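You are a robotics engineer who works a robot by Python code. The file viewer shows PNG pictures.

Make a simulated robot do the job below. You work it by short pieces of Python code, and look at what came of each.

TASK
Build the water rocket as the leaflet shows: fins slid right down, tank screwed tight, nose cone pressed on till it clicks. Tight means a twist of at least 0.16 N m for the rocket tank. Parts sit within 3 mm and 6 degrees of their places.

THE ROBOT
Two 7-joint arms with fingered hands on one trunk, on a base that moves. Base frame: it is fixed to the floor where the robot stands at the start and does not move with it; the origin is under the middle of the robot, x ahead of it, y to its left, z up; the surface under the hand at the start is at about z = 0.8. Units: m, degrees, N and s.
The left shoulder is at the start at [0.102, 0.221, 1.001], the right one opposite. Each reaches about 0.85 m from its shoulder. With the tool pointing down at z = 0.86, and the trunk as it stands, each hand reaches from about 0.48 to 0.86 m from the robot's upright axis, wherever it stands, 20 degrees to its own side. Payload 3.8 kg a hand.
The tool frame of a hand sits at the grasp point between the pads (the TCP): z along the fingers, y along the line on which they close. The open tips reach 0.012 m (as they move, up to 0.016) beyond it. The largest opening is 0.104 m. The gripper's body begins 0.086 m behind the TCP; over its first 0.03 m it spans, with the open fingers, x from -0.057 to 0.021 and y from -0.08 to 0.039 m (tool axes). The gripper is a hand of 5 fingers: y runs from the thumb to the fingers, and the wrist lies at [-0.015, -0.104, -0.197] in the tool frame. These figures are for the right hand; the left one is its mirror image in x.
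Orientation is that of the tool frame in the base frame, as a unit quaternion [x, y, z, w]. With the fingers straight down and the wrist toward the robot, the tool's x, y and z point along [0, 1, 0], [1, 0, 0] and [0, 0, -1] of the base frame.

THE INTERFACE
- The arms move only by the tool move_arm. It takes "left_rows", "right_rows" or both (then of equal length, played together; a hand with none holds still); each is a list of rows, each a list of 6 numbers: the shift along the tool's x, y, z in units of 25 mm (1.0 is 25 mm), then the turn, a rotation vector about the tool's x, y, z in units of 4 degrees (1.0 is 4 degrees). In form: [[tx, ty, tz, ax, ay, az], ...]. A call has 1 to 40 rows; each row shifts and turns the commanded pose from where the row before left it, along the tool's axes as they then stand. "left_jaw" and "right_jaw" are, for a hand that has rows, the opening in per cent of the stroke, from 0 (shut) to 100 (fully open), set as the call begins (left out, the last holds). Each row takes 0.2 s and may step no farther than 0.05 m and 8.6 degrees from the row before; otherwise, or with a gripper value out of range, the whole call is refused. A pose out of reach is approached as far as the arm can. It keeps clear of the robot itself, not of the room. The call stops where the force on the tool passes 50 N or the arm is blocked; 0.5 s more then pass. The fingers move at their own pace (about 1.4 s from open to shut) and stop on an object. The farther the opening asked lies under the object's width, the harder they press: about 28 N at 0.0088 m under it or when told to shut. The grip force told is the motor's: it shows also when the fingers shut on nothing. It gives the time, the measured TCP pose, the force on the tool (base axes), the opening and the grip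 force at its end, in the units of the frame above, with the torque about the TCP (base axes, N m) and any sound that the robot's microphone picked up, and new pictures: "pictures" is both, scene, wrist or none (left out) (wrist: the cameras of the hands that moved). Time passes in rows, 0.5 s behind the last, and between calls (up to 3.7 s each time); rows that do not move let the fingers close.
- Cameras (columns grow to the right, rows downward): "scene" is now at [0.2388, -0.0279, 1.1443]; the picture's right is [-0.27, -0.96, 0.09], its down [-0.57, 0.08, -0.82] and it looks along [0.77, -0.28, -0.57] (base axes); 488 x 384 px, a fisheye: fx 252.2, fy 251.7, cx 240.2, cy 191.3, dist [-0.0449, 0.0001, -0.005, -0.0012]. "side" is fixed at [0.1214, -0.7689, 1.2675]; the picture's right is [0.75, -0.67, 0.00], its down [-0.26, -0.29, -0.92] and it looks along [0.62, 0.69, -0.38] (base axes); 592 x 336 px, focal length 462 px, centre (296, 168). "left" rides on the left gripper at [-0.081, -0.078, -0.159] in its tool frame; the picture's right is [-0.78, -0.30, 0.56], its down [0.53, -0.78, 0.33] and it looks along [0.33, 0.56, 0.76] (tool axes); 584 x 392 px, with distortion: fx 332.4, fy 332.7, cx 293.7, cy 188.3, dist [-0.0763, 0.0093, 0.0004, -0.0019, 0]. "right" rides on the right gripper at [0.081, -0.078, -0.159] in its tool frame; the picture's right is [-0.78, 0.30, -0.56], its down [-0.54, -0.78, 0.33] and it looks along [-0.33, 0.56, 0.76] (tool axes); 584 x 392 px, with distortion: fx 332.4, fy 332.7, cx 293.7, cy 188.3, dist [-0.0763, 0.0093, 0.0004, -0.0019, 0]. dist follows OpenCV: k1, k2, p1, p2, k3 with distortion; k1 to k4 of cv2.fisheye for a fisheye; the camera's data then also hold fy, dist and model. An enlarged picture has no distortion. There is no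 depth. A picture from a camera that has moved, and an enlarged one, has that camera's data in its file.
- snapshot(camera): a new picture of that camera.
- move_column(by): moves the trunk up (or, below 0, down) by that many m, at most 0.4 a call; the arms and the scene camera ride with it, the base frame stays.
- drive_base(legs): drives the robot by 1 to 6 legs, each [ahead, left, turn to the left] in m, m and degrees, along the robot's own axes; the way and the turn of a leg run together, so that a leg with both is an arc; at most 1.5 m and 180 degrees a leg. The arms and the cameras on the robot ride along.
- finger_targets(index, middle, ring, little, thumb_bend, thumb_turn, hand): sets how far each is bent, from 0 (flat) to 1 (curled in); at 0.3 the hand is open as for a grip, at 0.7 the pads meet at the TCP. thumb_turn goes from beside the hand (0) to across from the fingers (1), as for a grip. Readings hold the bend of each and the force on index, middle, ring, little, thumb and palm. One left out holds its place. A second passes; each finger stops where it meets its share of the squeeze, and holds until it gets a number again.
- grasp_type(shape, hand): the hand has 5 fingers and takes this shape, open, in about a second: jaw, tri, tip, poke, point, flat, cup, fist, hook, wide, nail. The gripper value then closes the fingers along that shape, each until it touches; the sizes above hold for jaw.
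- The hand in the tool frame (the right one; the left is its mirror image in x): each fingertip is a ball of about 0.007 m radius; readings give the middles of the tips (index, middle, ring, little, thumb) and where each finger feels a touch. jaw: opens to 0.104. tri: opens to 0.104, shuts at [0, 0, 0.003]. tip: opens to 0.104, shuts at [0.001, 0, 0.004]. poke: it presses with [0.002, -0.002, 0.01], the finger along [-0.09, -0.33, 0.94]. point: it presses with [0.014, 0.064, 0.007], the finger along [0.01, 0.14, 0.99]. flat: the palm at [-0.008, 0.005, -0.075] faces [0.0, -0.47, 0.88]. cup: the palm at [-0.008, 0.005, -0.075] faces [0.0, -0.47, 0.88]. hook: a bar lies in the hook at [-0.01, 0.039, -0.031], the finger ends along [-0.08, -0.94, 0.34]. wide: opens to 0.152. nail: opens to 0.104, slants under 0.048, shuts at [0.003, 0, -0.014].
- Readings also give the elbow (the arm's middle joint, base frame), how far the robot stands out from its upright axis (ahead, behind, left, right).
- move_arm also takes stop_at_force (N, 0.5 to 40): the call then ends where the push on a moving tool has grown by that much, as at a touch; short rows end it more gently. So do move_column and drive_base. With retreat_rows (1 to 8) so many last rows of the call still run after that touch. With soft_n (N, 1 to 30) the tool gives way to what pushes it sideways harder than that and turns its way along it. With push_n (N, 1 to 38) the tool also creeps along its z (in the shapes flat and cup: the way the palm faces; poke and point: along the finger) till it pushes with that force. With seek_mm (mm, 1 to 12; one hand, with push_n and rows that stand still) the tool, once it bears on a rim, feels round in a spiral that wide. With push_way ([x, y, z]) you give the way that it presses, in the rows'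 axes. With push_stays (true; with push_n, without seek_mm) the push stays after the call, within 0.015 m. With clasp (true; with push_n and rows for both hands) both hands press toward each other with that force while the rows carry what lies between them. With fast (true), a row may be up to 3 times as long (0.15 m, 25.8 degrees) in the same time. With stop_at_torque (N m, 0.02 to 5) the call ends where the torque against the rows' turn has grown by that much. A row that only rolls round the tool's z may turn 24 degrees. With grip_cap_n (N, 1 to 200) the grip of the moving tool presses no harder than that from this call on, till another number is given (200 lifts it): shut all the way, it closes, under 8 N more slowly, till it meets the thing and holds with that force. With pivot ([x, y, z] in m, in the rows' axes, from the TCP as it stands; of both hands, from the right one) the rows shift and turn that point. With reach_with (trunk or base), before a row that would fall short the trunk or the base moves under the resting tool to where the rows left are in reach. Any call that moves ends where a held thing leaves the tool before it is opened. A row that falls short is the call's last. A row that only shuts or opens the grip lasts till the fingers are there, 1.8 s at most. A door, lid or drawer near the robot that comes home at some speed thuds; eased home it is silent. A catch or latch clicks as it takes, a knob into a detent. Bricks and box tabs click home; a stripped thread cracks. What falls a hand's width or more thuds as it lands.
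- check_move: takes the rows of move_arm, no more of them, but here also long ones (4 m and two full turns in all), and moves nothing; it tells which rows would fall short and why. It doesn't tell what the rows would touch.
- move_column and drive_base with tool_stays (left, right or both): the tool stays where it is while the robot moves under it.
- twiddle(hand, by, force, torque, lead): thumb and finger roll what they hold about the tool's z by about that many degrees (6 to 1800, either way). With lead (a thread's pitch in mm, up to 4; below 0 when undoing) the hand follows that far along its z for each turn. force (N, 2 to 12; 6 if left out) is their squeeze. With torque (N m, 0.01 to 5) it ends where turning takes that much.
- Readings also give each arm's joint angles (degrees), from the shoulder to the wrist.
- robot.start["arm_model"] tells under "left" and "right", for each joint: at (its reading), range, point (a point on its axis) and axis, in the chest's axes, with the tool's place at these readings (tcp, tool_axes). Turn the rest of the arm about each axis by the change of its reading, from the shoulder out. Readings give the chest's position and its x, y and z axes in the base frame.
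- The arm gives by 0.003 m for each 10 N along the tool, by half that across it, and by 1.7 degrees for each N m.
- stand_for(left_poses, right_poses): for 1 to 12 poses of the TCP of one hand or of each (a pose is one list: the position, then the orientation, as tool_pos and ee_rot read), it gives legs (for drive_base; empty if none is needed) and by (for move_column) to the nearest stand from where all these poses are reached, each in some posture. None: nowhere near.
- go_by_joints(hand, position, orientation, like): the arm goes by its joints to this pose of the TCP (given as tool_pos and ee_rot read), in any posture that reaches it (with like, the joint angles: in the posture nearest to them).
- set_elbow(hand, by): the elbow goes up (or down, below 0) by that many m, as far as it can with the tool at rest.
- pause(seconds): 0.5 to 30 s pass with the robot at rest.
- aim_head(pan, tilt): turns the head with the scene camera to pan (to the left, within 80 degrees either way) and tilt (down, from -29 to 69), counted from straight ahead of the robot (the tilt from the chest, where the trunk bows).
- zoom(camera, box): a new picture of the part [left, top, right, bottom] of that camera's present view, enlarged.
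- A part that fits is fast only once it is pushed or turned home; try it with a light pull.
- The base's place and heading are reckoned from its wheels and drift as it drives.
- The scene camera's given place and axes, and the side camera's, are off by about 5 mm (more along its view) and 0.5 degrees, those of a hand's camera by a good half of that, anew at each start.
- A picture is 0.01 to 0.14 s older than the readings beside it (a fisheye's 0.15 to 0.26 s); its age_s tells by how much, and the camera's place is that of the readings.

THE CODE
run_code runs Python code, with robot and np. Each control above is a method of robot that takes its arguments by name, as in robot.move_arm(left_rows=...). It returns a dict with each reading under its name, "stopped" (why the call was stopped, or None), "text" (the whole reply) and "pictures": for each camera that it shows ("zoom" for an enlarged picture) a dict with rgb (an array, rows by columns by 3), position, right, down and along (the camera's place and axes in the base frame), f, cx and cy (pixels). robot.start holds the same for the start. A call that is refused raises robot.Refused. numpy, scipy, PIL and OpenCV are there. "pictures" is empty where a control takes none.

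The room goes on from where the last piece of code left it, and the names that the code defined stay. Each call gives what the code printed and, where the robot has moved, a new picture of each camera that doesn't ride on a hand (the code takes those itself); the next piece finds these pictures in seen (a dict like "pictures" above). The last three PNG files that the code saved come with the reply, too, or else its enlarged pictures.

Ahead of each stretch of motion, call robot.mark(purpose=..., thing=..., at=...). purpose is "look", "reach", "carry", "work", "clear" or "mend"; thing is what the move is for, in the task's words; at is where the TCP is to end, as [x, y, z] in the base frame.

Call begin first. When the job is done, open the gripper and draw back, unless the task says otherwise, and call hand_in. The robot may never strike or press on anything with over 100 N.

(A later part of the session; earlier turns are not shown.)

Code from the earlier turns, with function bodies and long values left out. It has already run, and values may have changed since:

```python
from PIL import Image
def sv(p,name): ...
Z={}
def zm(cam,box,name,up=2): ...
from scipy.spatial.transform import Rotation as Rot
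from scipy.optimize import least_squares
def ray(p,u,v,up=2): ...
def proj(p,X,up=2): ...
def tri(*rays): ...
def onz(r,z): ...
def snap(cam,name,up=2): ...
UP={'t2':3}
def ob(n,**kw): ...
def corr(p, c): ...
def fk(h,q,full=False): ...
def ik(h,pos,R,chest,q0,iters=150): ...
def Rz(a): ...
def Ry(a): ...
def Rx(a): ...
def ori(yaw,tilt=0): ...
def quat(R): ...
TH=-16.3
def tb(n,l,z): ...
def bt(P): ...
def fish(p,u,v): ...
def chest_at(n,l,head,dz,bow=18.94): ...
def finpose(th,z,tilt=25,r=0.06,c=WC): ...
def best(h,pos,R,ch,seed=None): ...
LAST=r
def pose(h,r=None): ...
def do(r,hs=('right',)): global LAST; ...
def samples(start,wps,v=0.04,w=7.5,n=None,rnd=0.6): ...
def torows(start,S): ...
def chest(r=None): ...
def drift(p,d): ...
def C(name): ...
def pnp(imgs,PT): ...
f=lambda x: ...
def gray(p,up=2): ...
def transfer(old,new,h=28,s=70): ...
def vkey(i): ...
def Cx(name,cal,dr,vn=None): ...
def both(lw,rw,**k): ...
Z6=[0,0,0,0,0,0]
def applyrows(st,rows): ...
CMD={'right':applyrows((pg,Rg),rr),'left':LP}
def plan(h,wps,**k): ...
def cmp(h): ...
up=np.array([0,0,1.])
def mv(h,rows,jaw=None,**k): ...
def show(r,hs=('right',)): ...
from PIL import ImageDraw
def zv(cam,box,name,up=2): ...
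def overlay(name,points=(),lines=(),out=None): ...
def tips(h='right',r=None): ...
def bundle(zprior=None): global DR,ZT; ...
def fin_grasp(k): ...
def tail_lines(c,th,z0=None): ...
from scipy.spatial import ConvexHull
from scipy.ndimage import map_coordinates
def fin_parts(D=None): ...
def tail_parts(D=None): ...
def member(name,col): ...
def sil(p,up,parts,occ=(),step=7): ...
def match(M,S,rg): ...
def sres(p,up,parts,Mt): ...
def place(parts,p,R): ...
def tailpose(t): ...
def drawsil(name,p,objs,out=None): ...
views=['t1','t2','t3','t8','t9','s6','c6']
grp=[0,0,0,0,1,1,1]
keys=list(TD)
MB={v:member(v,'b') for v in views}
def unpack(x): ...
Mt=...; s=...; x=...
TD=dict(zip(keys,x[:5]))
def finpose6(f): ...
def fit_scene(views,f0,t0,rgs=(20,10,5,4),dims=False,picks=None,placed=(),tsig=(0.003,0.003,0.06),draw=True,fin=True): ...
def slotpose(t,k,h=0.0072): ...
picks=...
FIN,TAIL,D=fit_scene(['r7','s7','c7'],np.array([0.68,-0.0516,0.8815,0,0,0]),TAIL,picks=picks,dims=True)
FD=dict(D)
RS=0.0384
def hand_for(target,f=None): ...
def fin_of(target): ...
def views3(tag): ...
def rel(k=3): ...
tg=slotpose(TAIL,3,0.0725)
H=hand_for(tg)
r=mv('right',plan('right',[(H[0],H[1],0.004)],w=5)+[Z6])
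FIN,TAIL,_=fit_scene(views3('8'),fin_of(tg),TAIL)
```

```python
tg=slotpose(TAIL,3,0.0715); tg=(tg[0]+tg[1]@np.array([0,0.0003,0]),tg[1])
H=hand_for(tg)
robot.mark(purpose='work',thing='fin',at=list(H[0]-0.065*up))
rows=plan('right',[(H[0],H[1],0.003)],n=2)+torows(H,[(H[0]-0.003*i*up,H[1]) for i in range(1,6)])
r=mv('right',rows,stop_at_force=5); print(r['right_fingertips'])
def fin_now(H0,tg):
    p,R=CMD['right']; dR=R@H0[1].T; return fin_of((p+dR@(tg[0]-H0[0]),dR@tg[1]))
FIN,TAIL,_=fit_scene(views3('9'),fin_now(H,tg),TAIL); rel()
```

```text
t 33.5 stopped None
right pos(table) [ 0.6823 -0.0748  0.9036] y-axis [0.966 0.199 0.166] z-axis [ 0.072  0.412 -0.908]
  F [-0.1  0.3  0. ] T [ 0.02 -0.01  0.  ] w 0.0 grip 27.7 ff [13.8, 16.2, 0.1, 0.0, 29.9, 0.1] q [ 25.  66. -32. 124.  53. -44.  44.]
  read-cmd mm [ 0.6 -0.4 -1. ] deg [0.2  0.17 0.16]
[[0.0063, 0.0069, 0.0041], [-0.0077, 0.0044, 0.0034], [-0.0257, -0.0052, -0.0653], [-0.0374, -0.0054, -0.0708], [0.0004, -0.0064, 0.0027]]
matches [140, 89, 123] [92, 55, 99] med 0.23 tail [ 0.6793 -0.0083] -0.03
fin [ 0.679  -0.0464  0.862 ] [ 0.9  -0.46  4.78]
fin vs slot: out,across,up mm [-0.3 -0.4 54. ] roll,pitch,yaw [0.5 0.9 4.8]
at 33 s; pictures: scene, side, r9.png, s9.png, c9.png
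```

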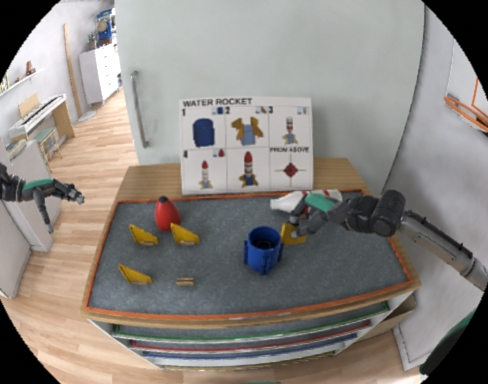

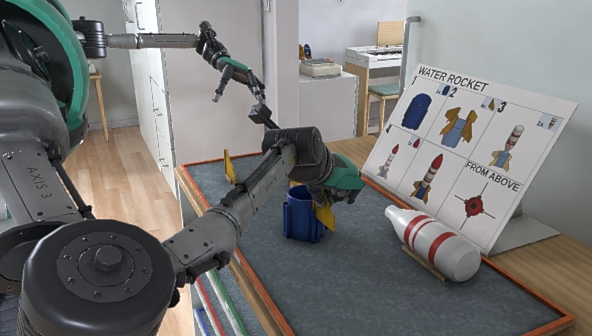

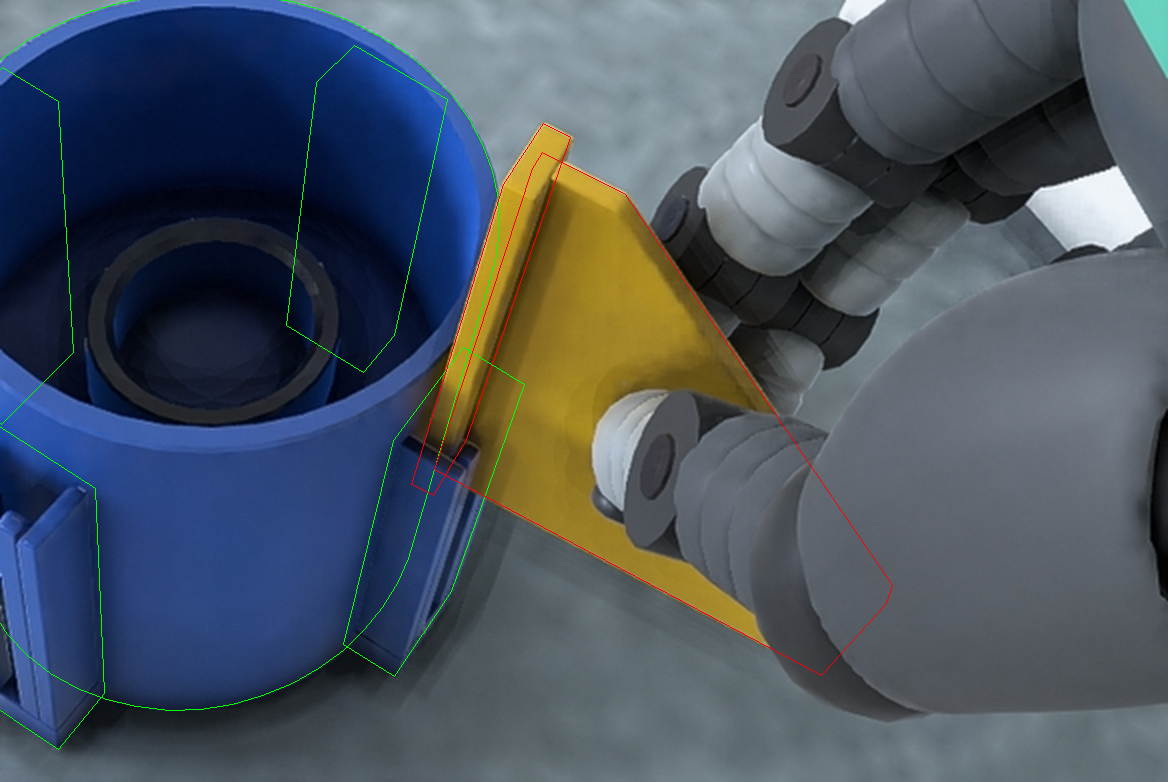

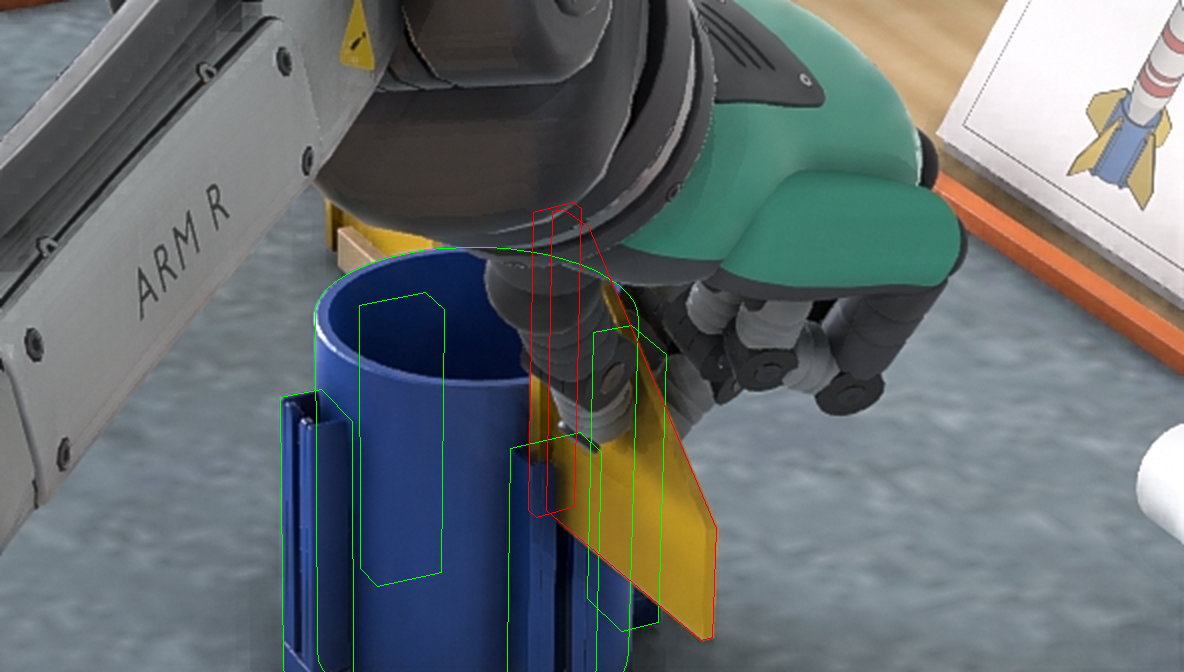

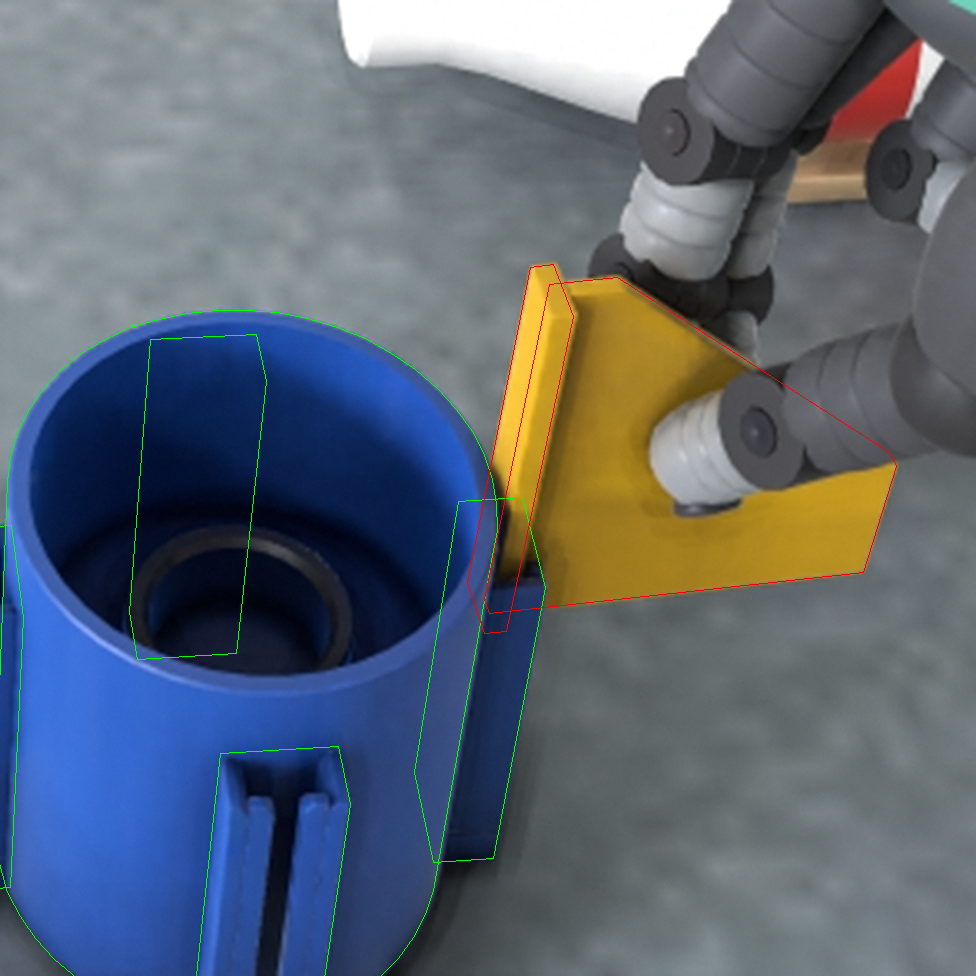

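```python
tg0=slotpose(TAIL,3,0.054); H=hand_for(tg0); p0=CMD['right'][0]
Hm=(H[0]-0.02*up,H[1]); He=(H[0]-0.052*up,H[1])
rows=torows(CMD['right'],samples(CMD['right'],[Hm],n=4)+[(Hm[0]-0.004*i*up,H[1]) for i in range(1,9)])
r=mv('right',rows,stop_at_force=6); print(r['right_fingertips'])
def views3(tag,low=False):
    zv('right',[190,150,350,330] if not low else [170,130,360,330],'r'+tag); zv('side',[280,175,360,255] if low else [280,155,360,235],'s'+tag); zv('scene',[243,213,308,278] if low else [248,205,310,267],'c'+tag); return [a+tag for a in 'rsc']
FIN,TAIL,_=fit_scene(views3('10',True),fin_now(H,tg0),TAIL); rel()
```

```text
t 36.8 stopped stopped in row 12 (right hand): the force on the tool changed by as much as was asked; the commanded pose now lies on the row's line, as far along as the tool got
right pos(table) [ 0.6816 -0.0742  0.8582] y-axis [0.979 0.122 0.163] z-axis [ 0.104  0.39  -0.915]
  F [-0.2 -0.2  2.7] T [ 0.02 -0.01 -0.03] w 0.0 grip 28.3 ff [10.2, 16.2, 0.1, 0.0, 26.9, 0.0] q [ 20.  62. -34. 123.  39. -42.  52.]
  read-cmd mm [ 1.5 -0.  -0. ] deg [ 0.18 -0.28  0.29]
[[0.0066, 0.0061, 0.0034], [-0.0093, 0.0062, 0.0047], [-0.0257, -0.0052, -0.0653], [-0.0374, -0.0054, -0.0708], [-0.0029, -0.0048, 0.0025]]
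matches [72, 62, 61] [106, 52, 153] med 0.27 tail [ 0.6731 -0.0209] 6.31
fin [ 0.6762 -0.0568  0.8157] [ 1.72  0.48 14.72]
fin vs slot: out,across,up mm [-2.4 -0.8  7.7] roll,pitch,yaw [-0.4  1.7  8.4]
at 37 s; pictures: scene, side, r10.png, s10.png, c10.png
```

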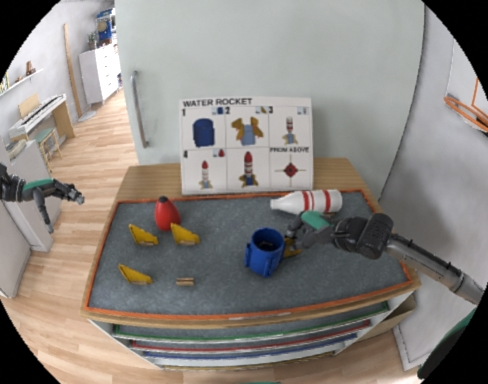

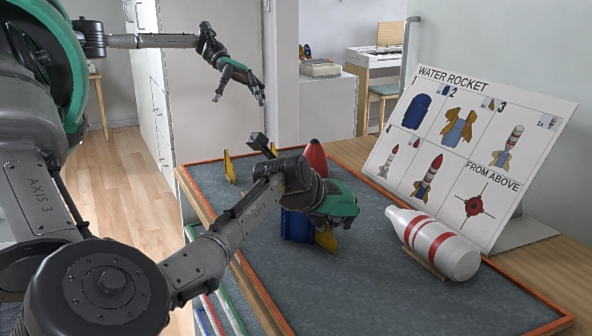

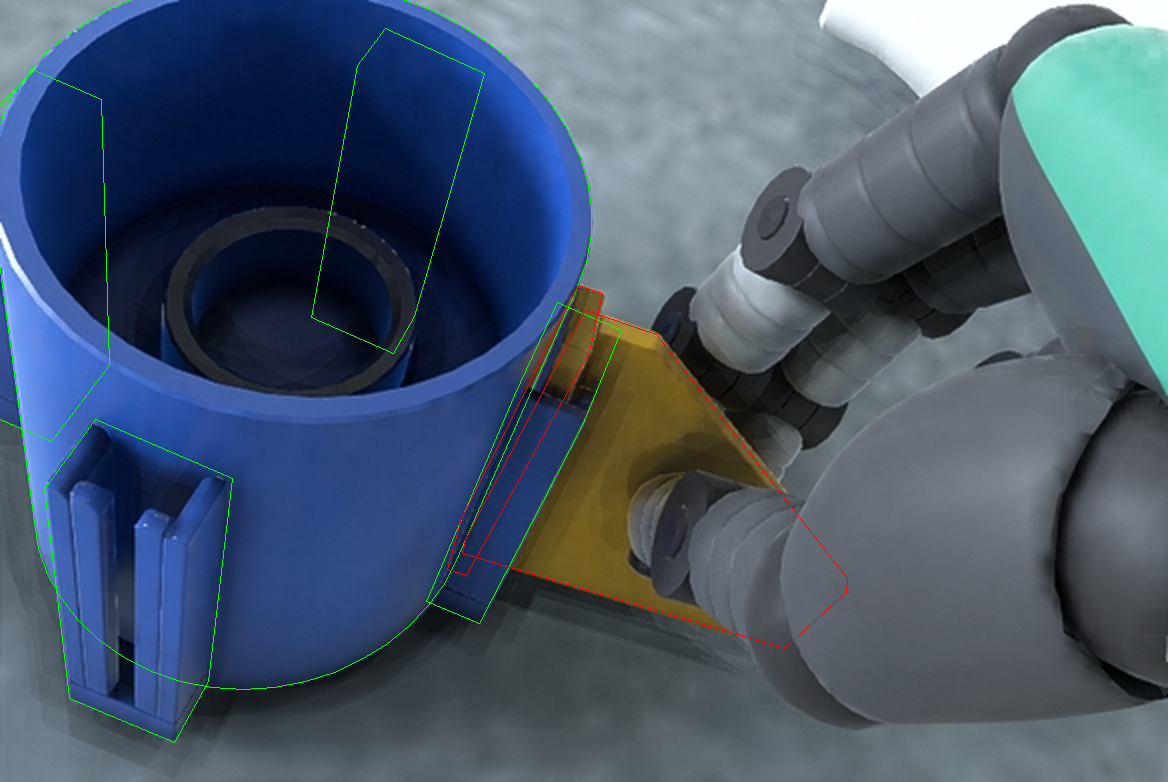

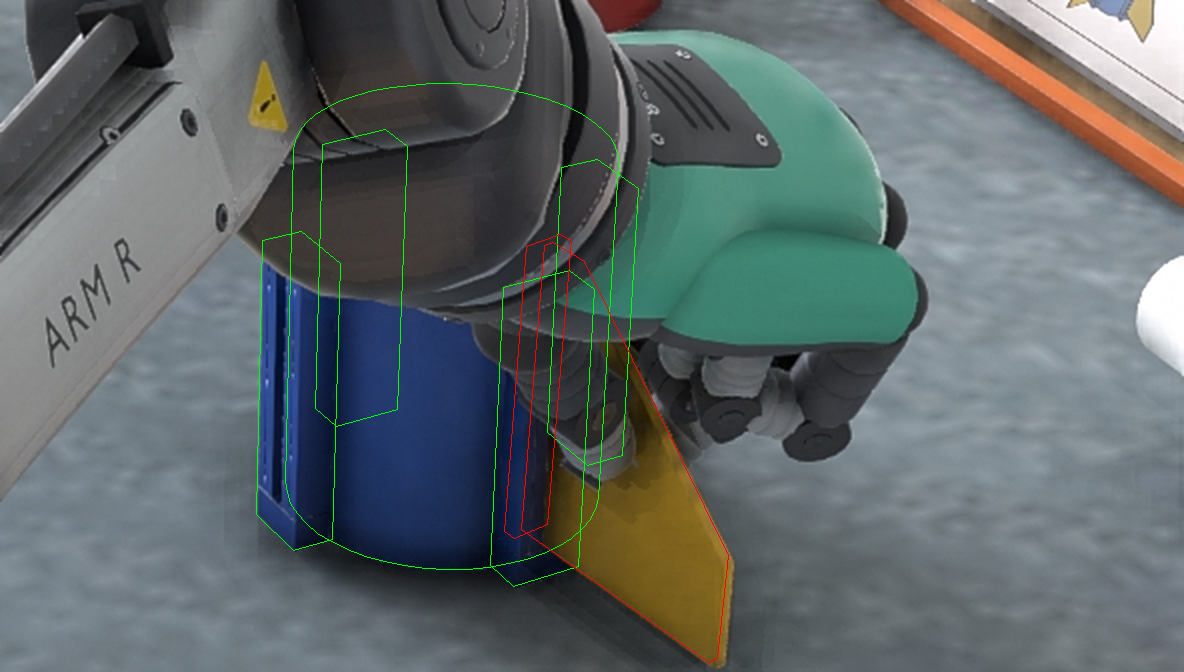

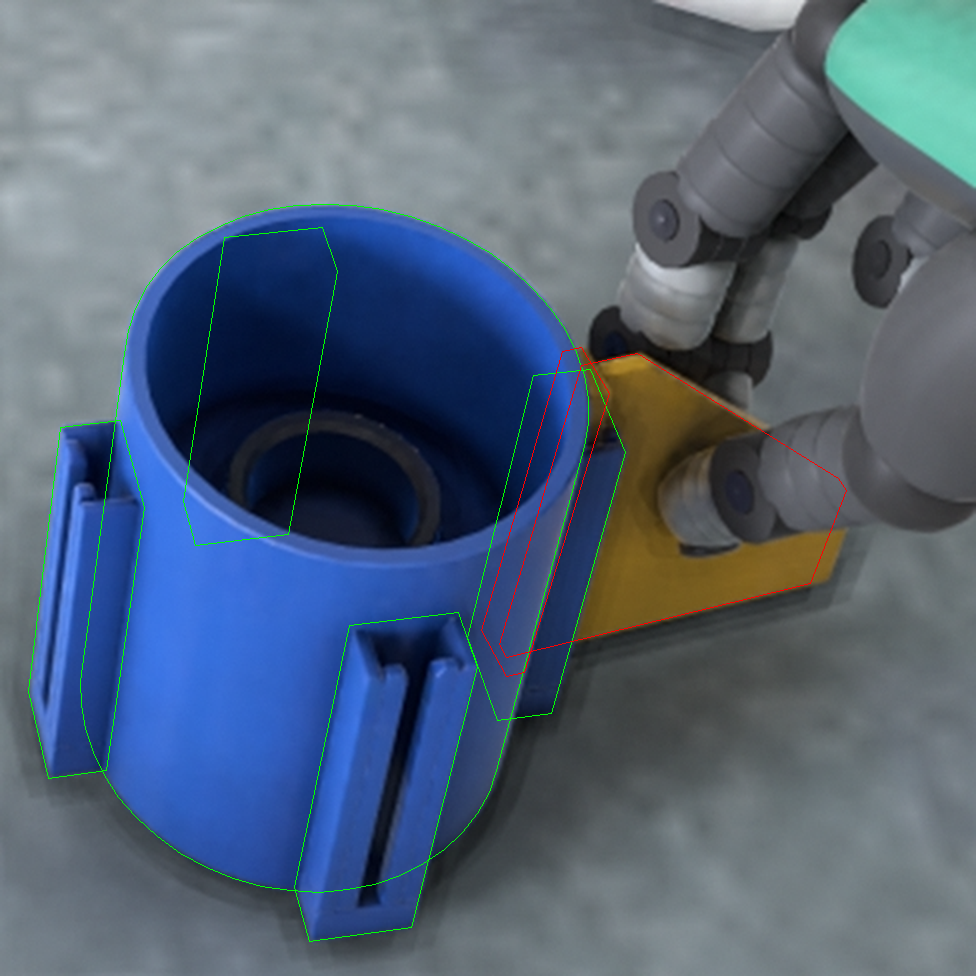

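```python
f0=fin_of(slotpose(TAIL,3,0.007)); f0[5]+=np.radians(7)
FIN,TAIL,_=fit_scene(['r10','s10','c10'],f0,TAIL,rgs=(14,8,5,4)); rel()
```

```text
matches [57, 39, 41] [17, 3, 11] med 0.21 tail [ 0.6739 -0.018 ] 6.68
fin [ 0.6807 -0.0562  0.8109] [ 3.11 -1.55 13.52]
fin vs slot: out,across,up mm [0.3 2.3 3. ] roll,pitch,yaw [1.7 3.  6.8]
at 37 s; pictures: r10.png, s10.png, c10.png
```

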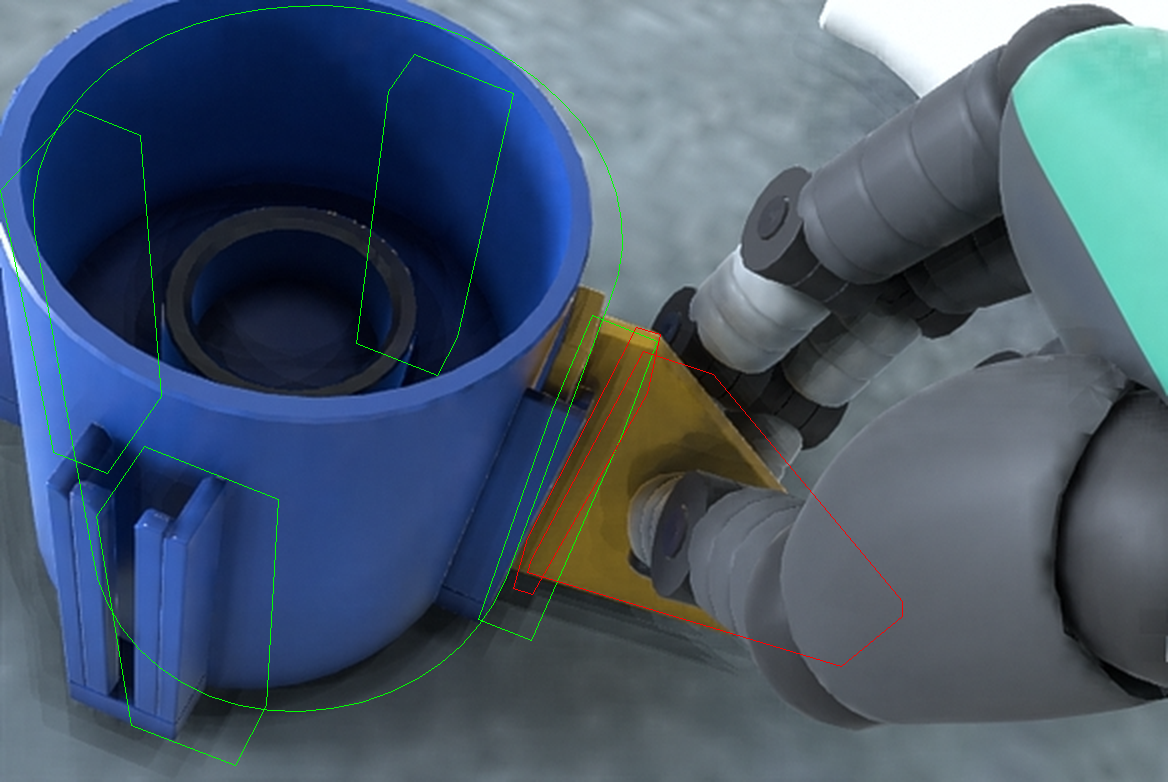

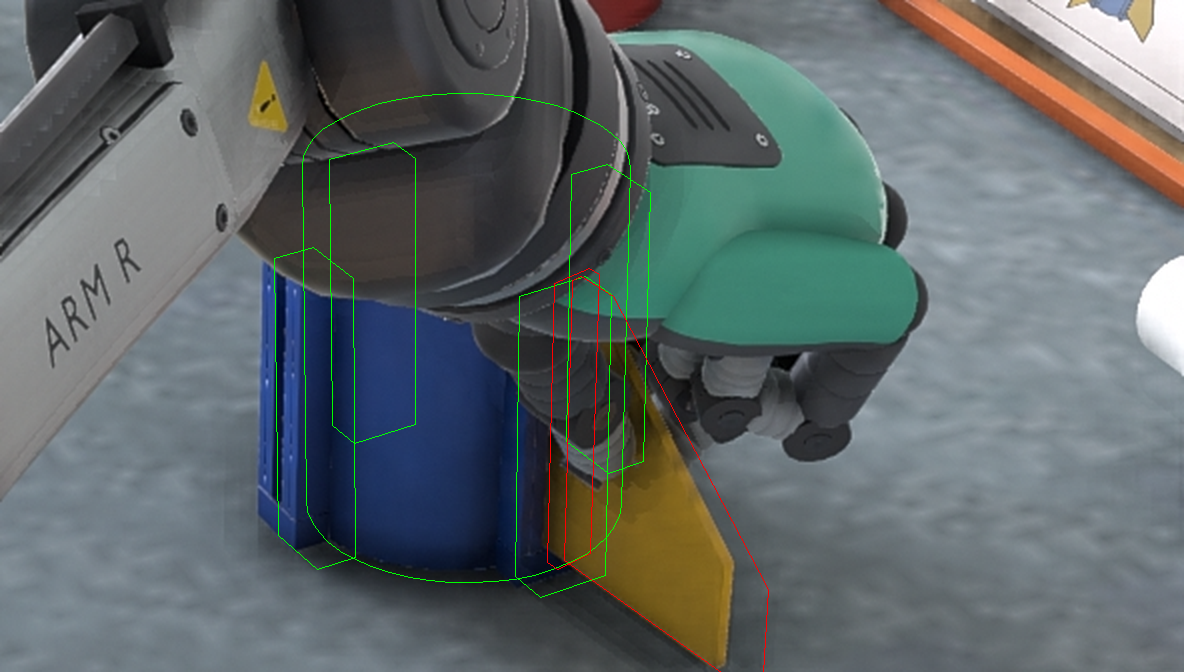

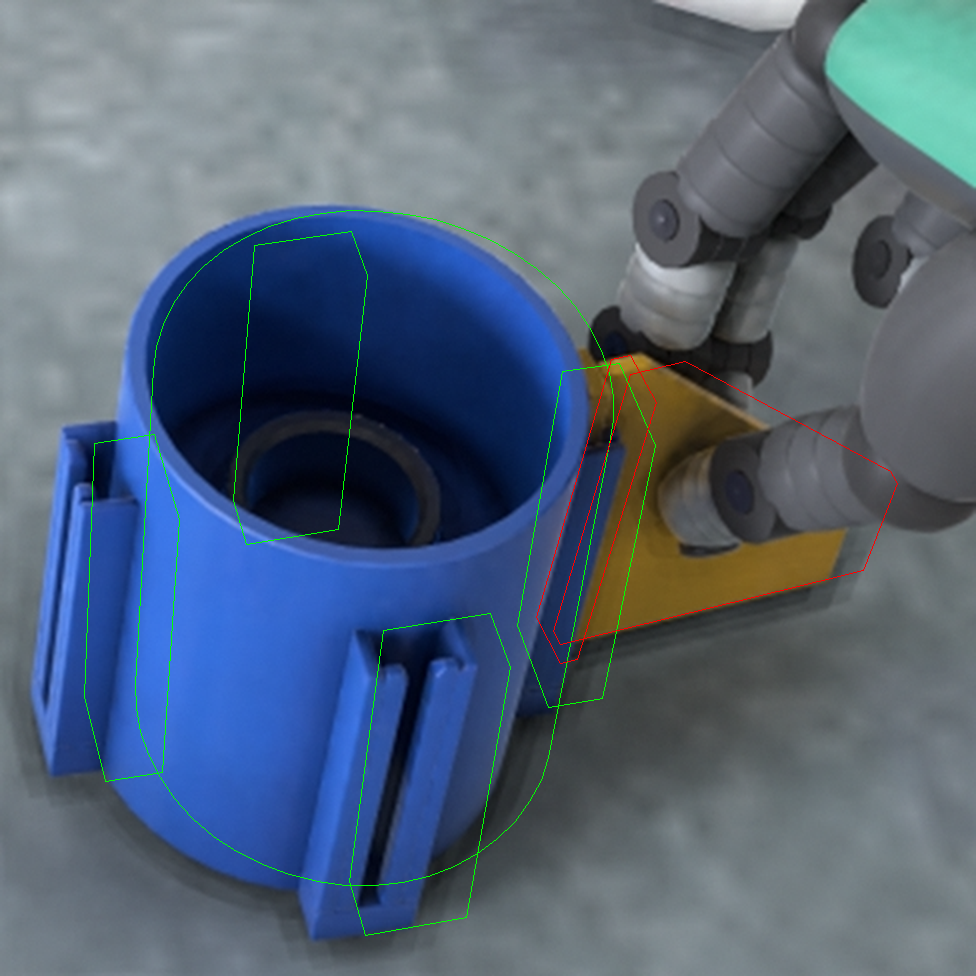

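```python
def tailpose(t):
    t=np.r_[t,np.zeros(6-len(t))]
    return tb(t[0],t[1],ZT+t[3]),Rz(TH)@Rot.from_rotvec([t[4],t[5],0]).as_matrix()@Rz(np.degrees(t[2]))
def fit_scene(views,f0,t0,rgs=(20,10,5,4),picks=None,placed=(),free=False,draw=True,fin=True,seated=False):
    nv=len(views); t0=np.r_[t0,np.zeros(6-len(t0))]
    if not free: t0[3:]=0
    x=np.r_[f0,t0,np.zeros(6*nv)]; x0=x.copy()
    tsig=np.array([0.01,0.01,0.2]+([0.005,0.1,0.1] if free else [1e-5]*3))
    MY={v:member(v,'y') for v in views}; MB={v:member(v,'b') for v in views}; CV=[C(v) for v in views]; FP_=fin_parts(); TP_=tail_parts()
    def un(x): return [corr(c,x[12+6*i:18+6*i]) for i,c in enumerate(CV)],place(FP_,*finpose6(x)),place(TP_,*tailpose(x[6:12]))
    def pri(x): return np.concatenate([(x[12:].reshape(-1,6)/np.array([0.0007]*3+[0.0025]*3)).ravel(),(x[6:12]-x0[6:12])/tsig,(x[:6]-x0[:6])/np.array([.02]*3+[.5]*3)])
    if picks:
        def res(x):
            P,F,T=un(x); o={'f':finpose6(x),'t':tailpose(x[6:12])}
            return np.concatenate([(proj(P[views.index(v)],o[w][0]+o[w][1]@np.array(X)/1000,UP.get(v,2))[0]-u)/3 for v,w,X,u in picks]+[pri(x)])
        x=least_squares(res,x,x_scale=0.001).x; print('picks',np.round(res(x)[:2*len(picks)]*3))
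    for rg in rgs:
        P,F,T=un(x)
        occ=(F if (fin and not seated) else [])+[V for k in placed for V in place(FP_[1:],*slotpose(x[6:12],k))]
        My=[match(MY[v],sil(p,UP.get(v,2),F,occ=T if seated else ()),rg) if fin else [] for v,p in zip(views,P)]
        Mb=[match(MB[v],sil(p,UP.get(v,2),T,occ=occ,step=10),rg) for v,p in zip(views,P)]
        c=max(1.5,rg/4)
        def res(x):
            P,F,T=un(x)
            e=np.concatenate([sres(p,UP.get(v,2),F,m) for v,p,m in zip(views,P,My)]+[sres(p,UP.get(v,2),T,m) for v,p,m in zip(views,P,Mb)])
            return np.r_[np.sign(e)*c*np.sqrt(np.log1p((e/c)**2))/3,pri(x)]
        s=least_squares(res,x,x_scale=0.001,max_nfev=15); x=s.x
    P,F,T=un(x)
    print('matches',[len(m) for m in My],[len(m) for m in Mb],'med px',round(3*np.median(np.abs(s.fun)),2),'view dev',np.round(np.abs(pri(x)[:6*nv]).max(),1),'tail',np.round(x[6:8],4),round(np.degrees(x[8]),2),'dz,tilt',round(x[9]*1000,1),np.round(np.degrees(x[10:12]),1))
    if fin: print('fin',np.round(x[:3],4),np.round(np.degrees(x[3:6]),2))
    if draw:
        for v,p in zip(views,P): drawsil(v,p,[(T,(0,255,0))]+([(F,(255,0,0))] if fin else []))
    return x[:6],x[6:12],P
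picks=[('r10','t',(-43.8,8.4,0),(70,698)),('r10','t',(-43.8,-8.4,0),(174,741)),('r10','t',(-8.4,-43.8,0),(478,623)),('r10','t',(-8.4,-43.8,69.3),(586,406)),('r10','t',(-43.8,-8.4,69.3),(178,535)),
('c10','t',(-43.8,8.4,0),(313,939)),('c10','t',(-43.8,-8.4,0),(411,927)),('c10','t',(-8.4,43.8,0),(52,776)),('c10','t',(-8.4,43.8,69.3),(80,500)),('c10','t',(-8.4,-43.8,69.3),(624,446)),('s10','t',(-43.8,-8.4,0),(295,548)),('s10','t',(-43.8,8.4,0),(258,516)),
('r10','f',(1.7,4.85,72),(603,293)),('r10','f',(9.9,1.3,72),(659,333)),('c10','f',(60,-1.3,0),(830,581)),('c10','f',(9.9,1.3,72),(641,353)),('s10','f',(60,1.3,25.5),(733,564)),('s10','f',(60,-1.3,25.5),(722,568))]
FIN,TAIL,_=fit_scene(['r10','s10','c10'],f0,TAIL,rgs=(8,5,4),picks=picks,free=True,seated=True); rel()
```

```text
picks [-4. -1. -2.  0.  4.  1. -2.  6.  4. -4. -1. -2.  3. -4. -1. -1. -2.  8. -0. -2. -0.  2. -0. -3.  0. -1. -0. -1.  0.  0.  1.  2. -1. -0.  1.  0.]
matches [65, 69, 65] [126, 52, 177] med px 0.44 view dev 1.1 tail [ 0.6718 -0.0086] 6.53 dz,tilt 2.8 [3.2 0.9]
fin [ 0.676  -0.0467  0.8162] [ 3.45  0.19 13.45]
fin vs slot: out,across,up mm [-0.5 -0.2  7.6] roll,pitch,yaw [0.4 0.1 6.9]
at 37 s; pictures: r10.png, s10.png, c10.png
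```

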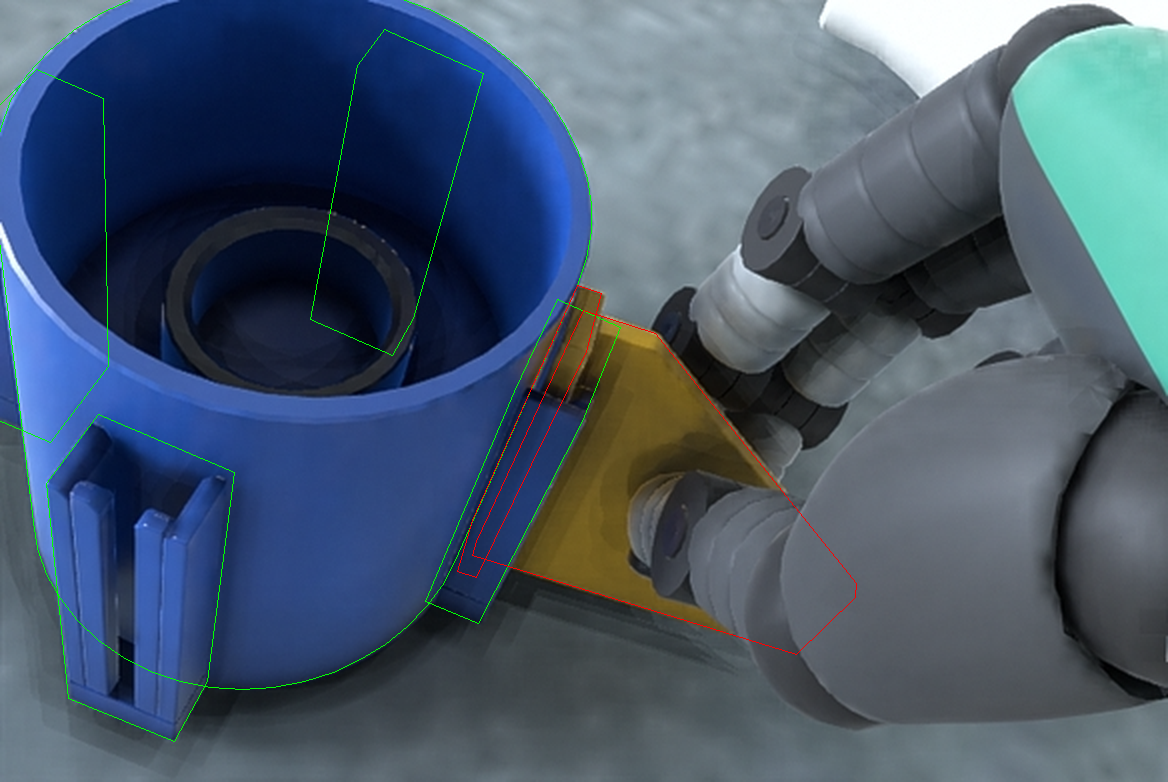

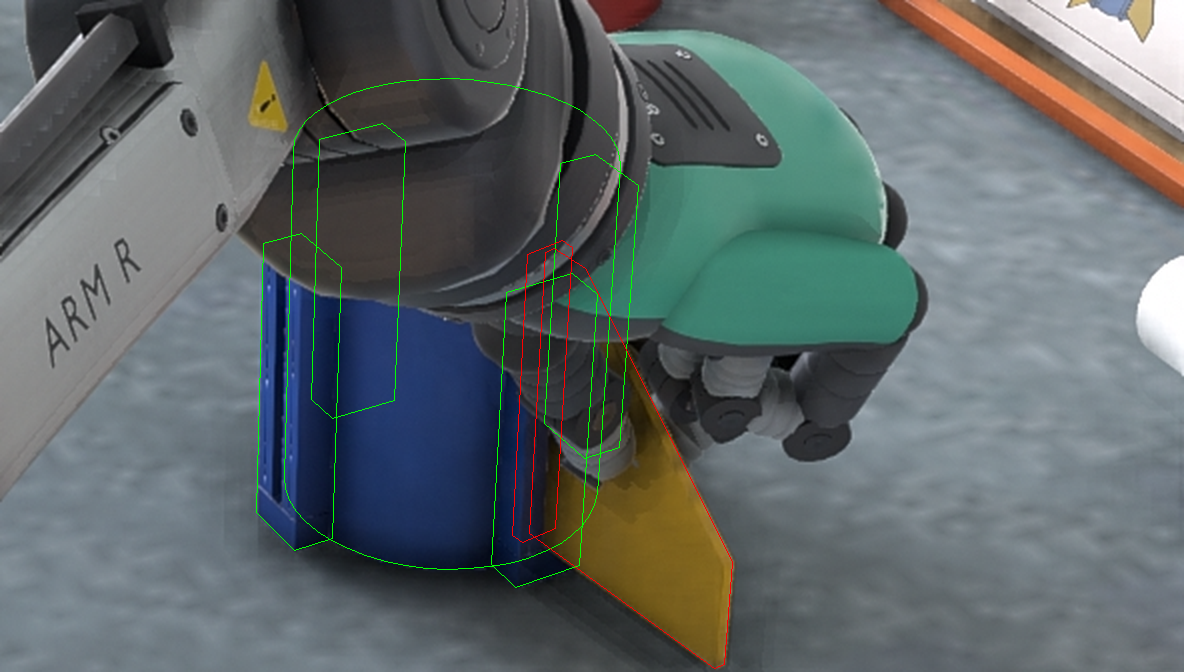

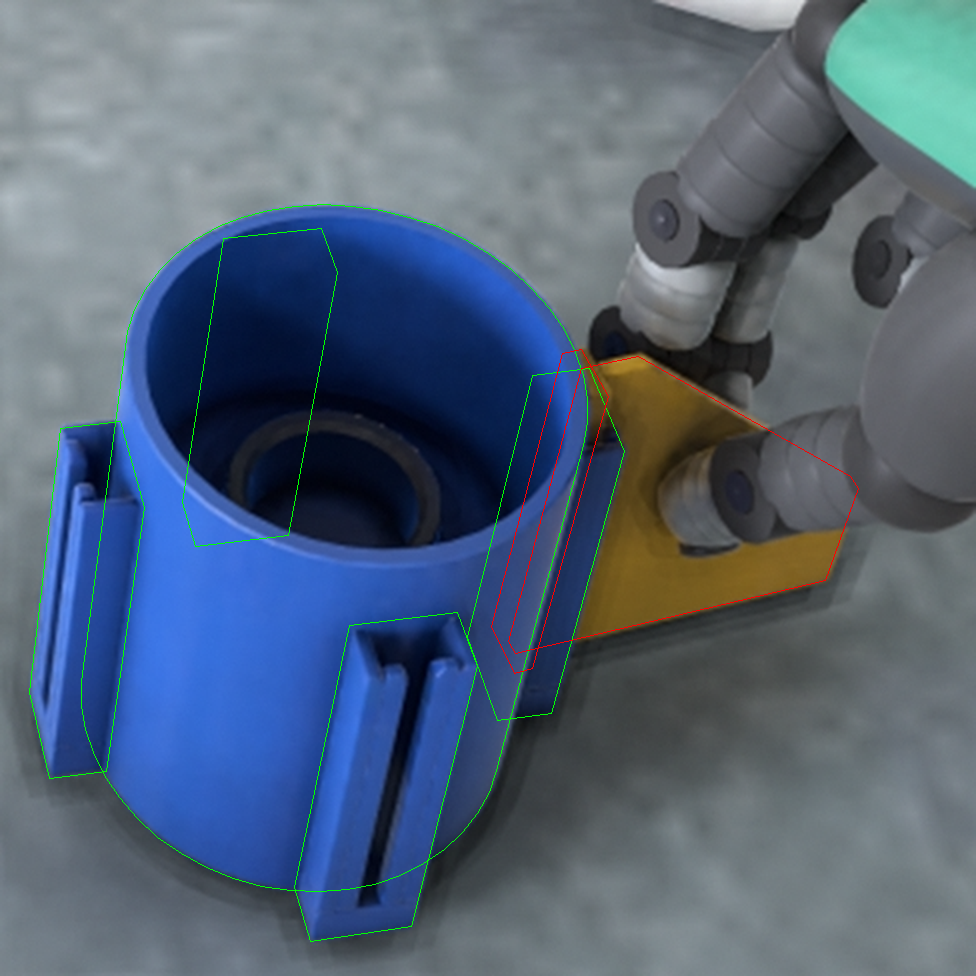

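```python
def turn_rows(target=(0.68,-0.01),lead=7,total=90,N=14):
    t=TAIL.copy(); th0=np.degrees(t[2]); ps,Rs=slotpose(t,3,0); pf,Rf=finpose6(FIN)
    y0=np.degrees(Rot.from_matrix(Rs.T@Rf).as_rotvec()[2]); S=[]
    def H(c,th,y,lv):
        tt=np.r_[c,np.radians(th),t[3:]*(1-lv)]; p,R=slotpose(tt,3,0.0078+0.0004*lv); return hand_for((p,R@Rz(y)))
    u=np.linspace(0,1,N+1)[1:]; e=0.35*(1-np.cos(np.pi*u))/2+0.65*u
    for i,a in enumerate(e):
        lv=min(1,(i+1)/2)
        S.append(H(t[:2]+(np.array(target)-t[:2])*a,th0+(total-th0)*a,y0+(lead-y0)*lv,lv))
    S+=[H(np.array(target),total,lead/2,1),H(np.array(target),total,0,1)]
    return torows(CMD['right'],S),S
rows,S=turn_rows()
print(np.round(np.abs(rows).max(0),2),np.round(np.linalg.norm(np.array(rows)[:,3:],axis=1)*4,1))
print(robot.check_move(right_rows=rows)['text'])
print(ik('right',*S[-3],chest(),LAST['right_joint angles']), bt(S[-1][0]))
```

```text
[0.06 0.33 0.05 0.55 0.29 1.67] [4.6 5.3 5.6 6.2 6.6 7.  7.1 7.1 7.  6.6 6.2 5.6 5.  4.2 3.5 3.5]
every row is in reach
right fingertips at the last pose, as now bent (base frame): [[0.706, -0.212, 0.86], [0.72, -0.217, 0.853], [0.746, -0.25, 0.912], [0.758, -0.255, 0.914], [0.711, -0.226, 0.856]]
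(array([ 68.3404,  21.2237, -55.5547,  46.5782, 104.8781, -89.4399, -68.605 ]), np.float64(2.8156155768589443e-16), np.float64(25.5601121726082)) [ 0.7435 -0.0122  0.8599]
at 37 s; pictures: scene, side
```

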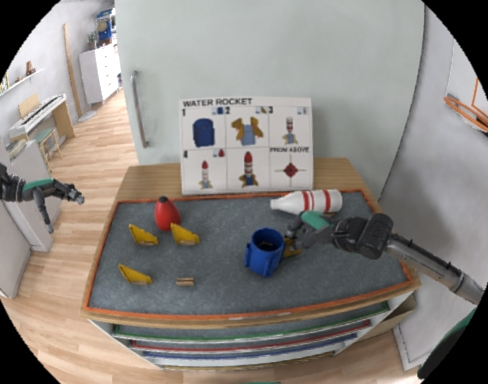

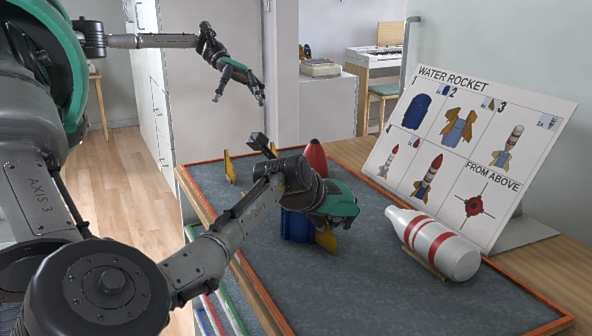

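```python
robot.mark(purpose='work',thing='tail piece, turned by its fin',at=list(S[-1][0]))
r=mv('right',rows,grip_cap_n=12); print(r['right_fingertips'])
zv('right',[170,130,360,330],'r11'); zv('side',[265,170,365,255],'s11'); zv('scene',[228,205,298,280],'c11')
T1=np.array([0.68,-0.01,np.pi/2,0,0,0])
FIN,TAIL,_=fit_scene(['r11','s11','c11'],fin_of(slotpose(T1,3,0.0078)),T1,rgs=(40,25,12,6,4),free=True,seated=True); rel()
```

```text
t 40.4 stopped None
right pos(table) [ 0.7444 -0.013   0.8612] y-axis [0.102 0.982 0.161] z-axis [-0.298  0.185 -0.936]
  F [-1.8  0.4  1.2] T [0.   0.02 0.02] w 0.0 grip 11.6 ff [4.8, 6.6, 0.1, 0.0, 11.2, 0.0] q [ 63.  25. -48.  55. 100. -86. -61.]
  read-cmd mm [ 0.9 -0.8  1.3] deg [0.   0.03 0.15]
[[0.0086, 0.0072, 0.0034], [-0.0098, 0.0061, 0.0049], [-0.0257, -0.0052, -0.0653], [-0.0374, -0.0054, -0.0708], [0.0, -0.0069, 0.0032]]
matches [67, 48, 6] [124, 67, 169] med px 0.48 view dev 0.8 tail [ 0.6809 -0.0042] 84.09 dz,tilt -0.1 [ 0.1 -0.1]
fin [ 0.7192 -0.0081  0.8157] [ 0.38 -1.12 83.52]
fin vs slot: out,across,up mm [0.2 0.1 7.8] roll,pitch,yaw [ 0.8 -0.4 -0.6]
at 40 s; pictures: scene, side, r11.png, s11.png, c11.png
```

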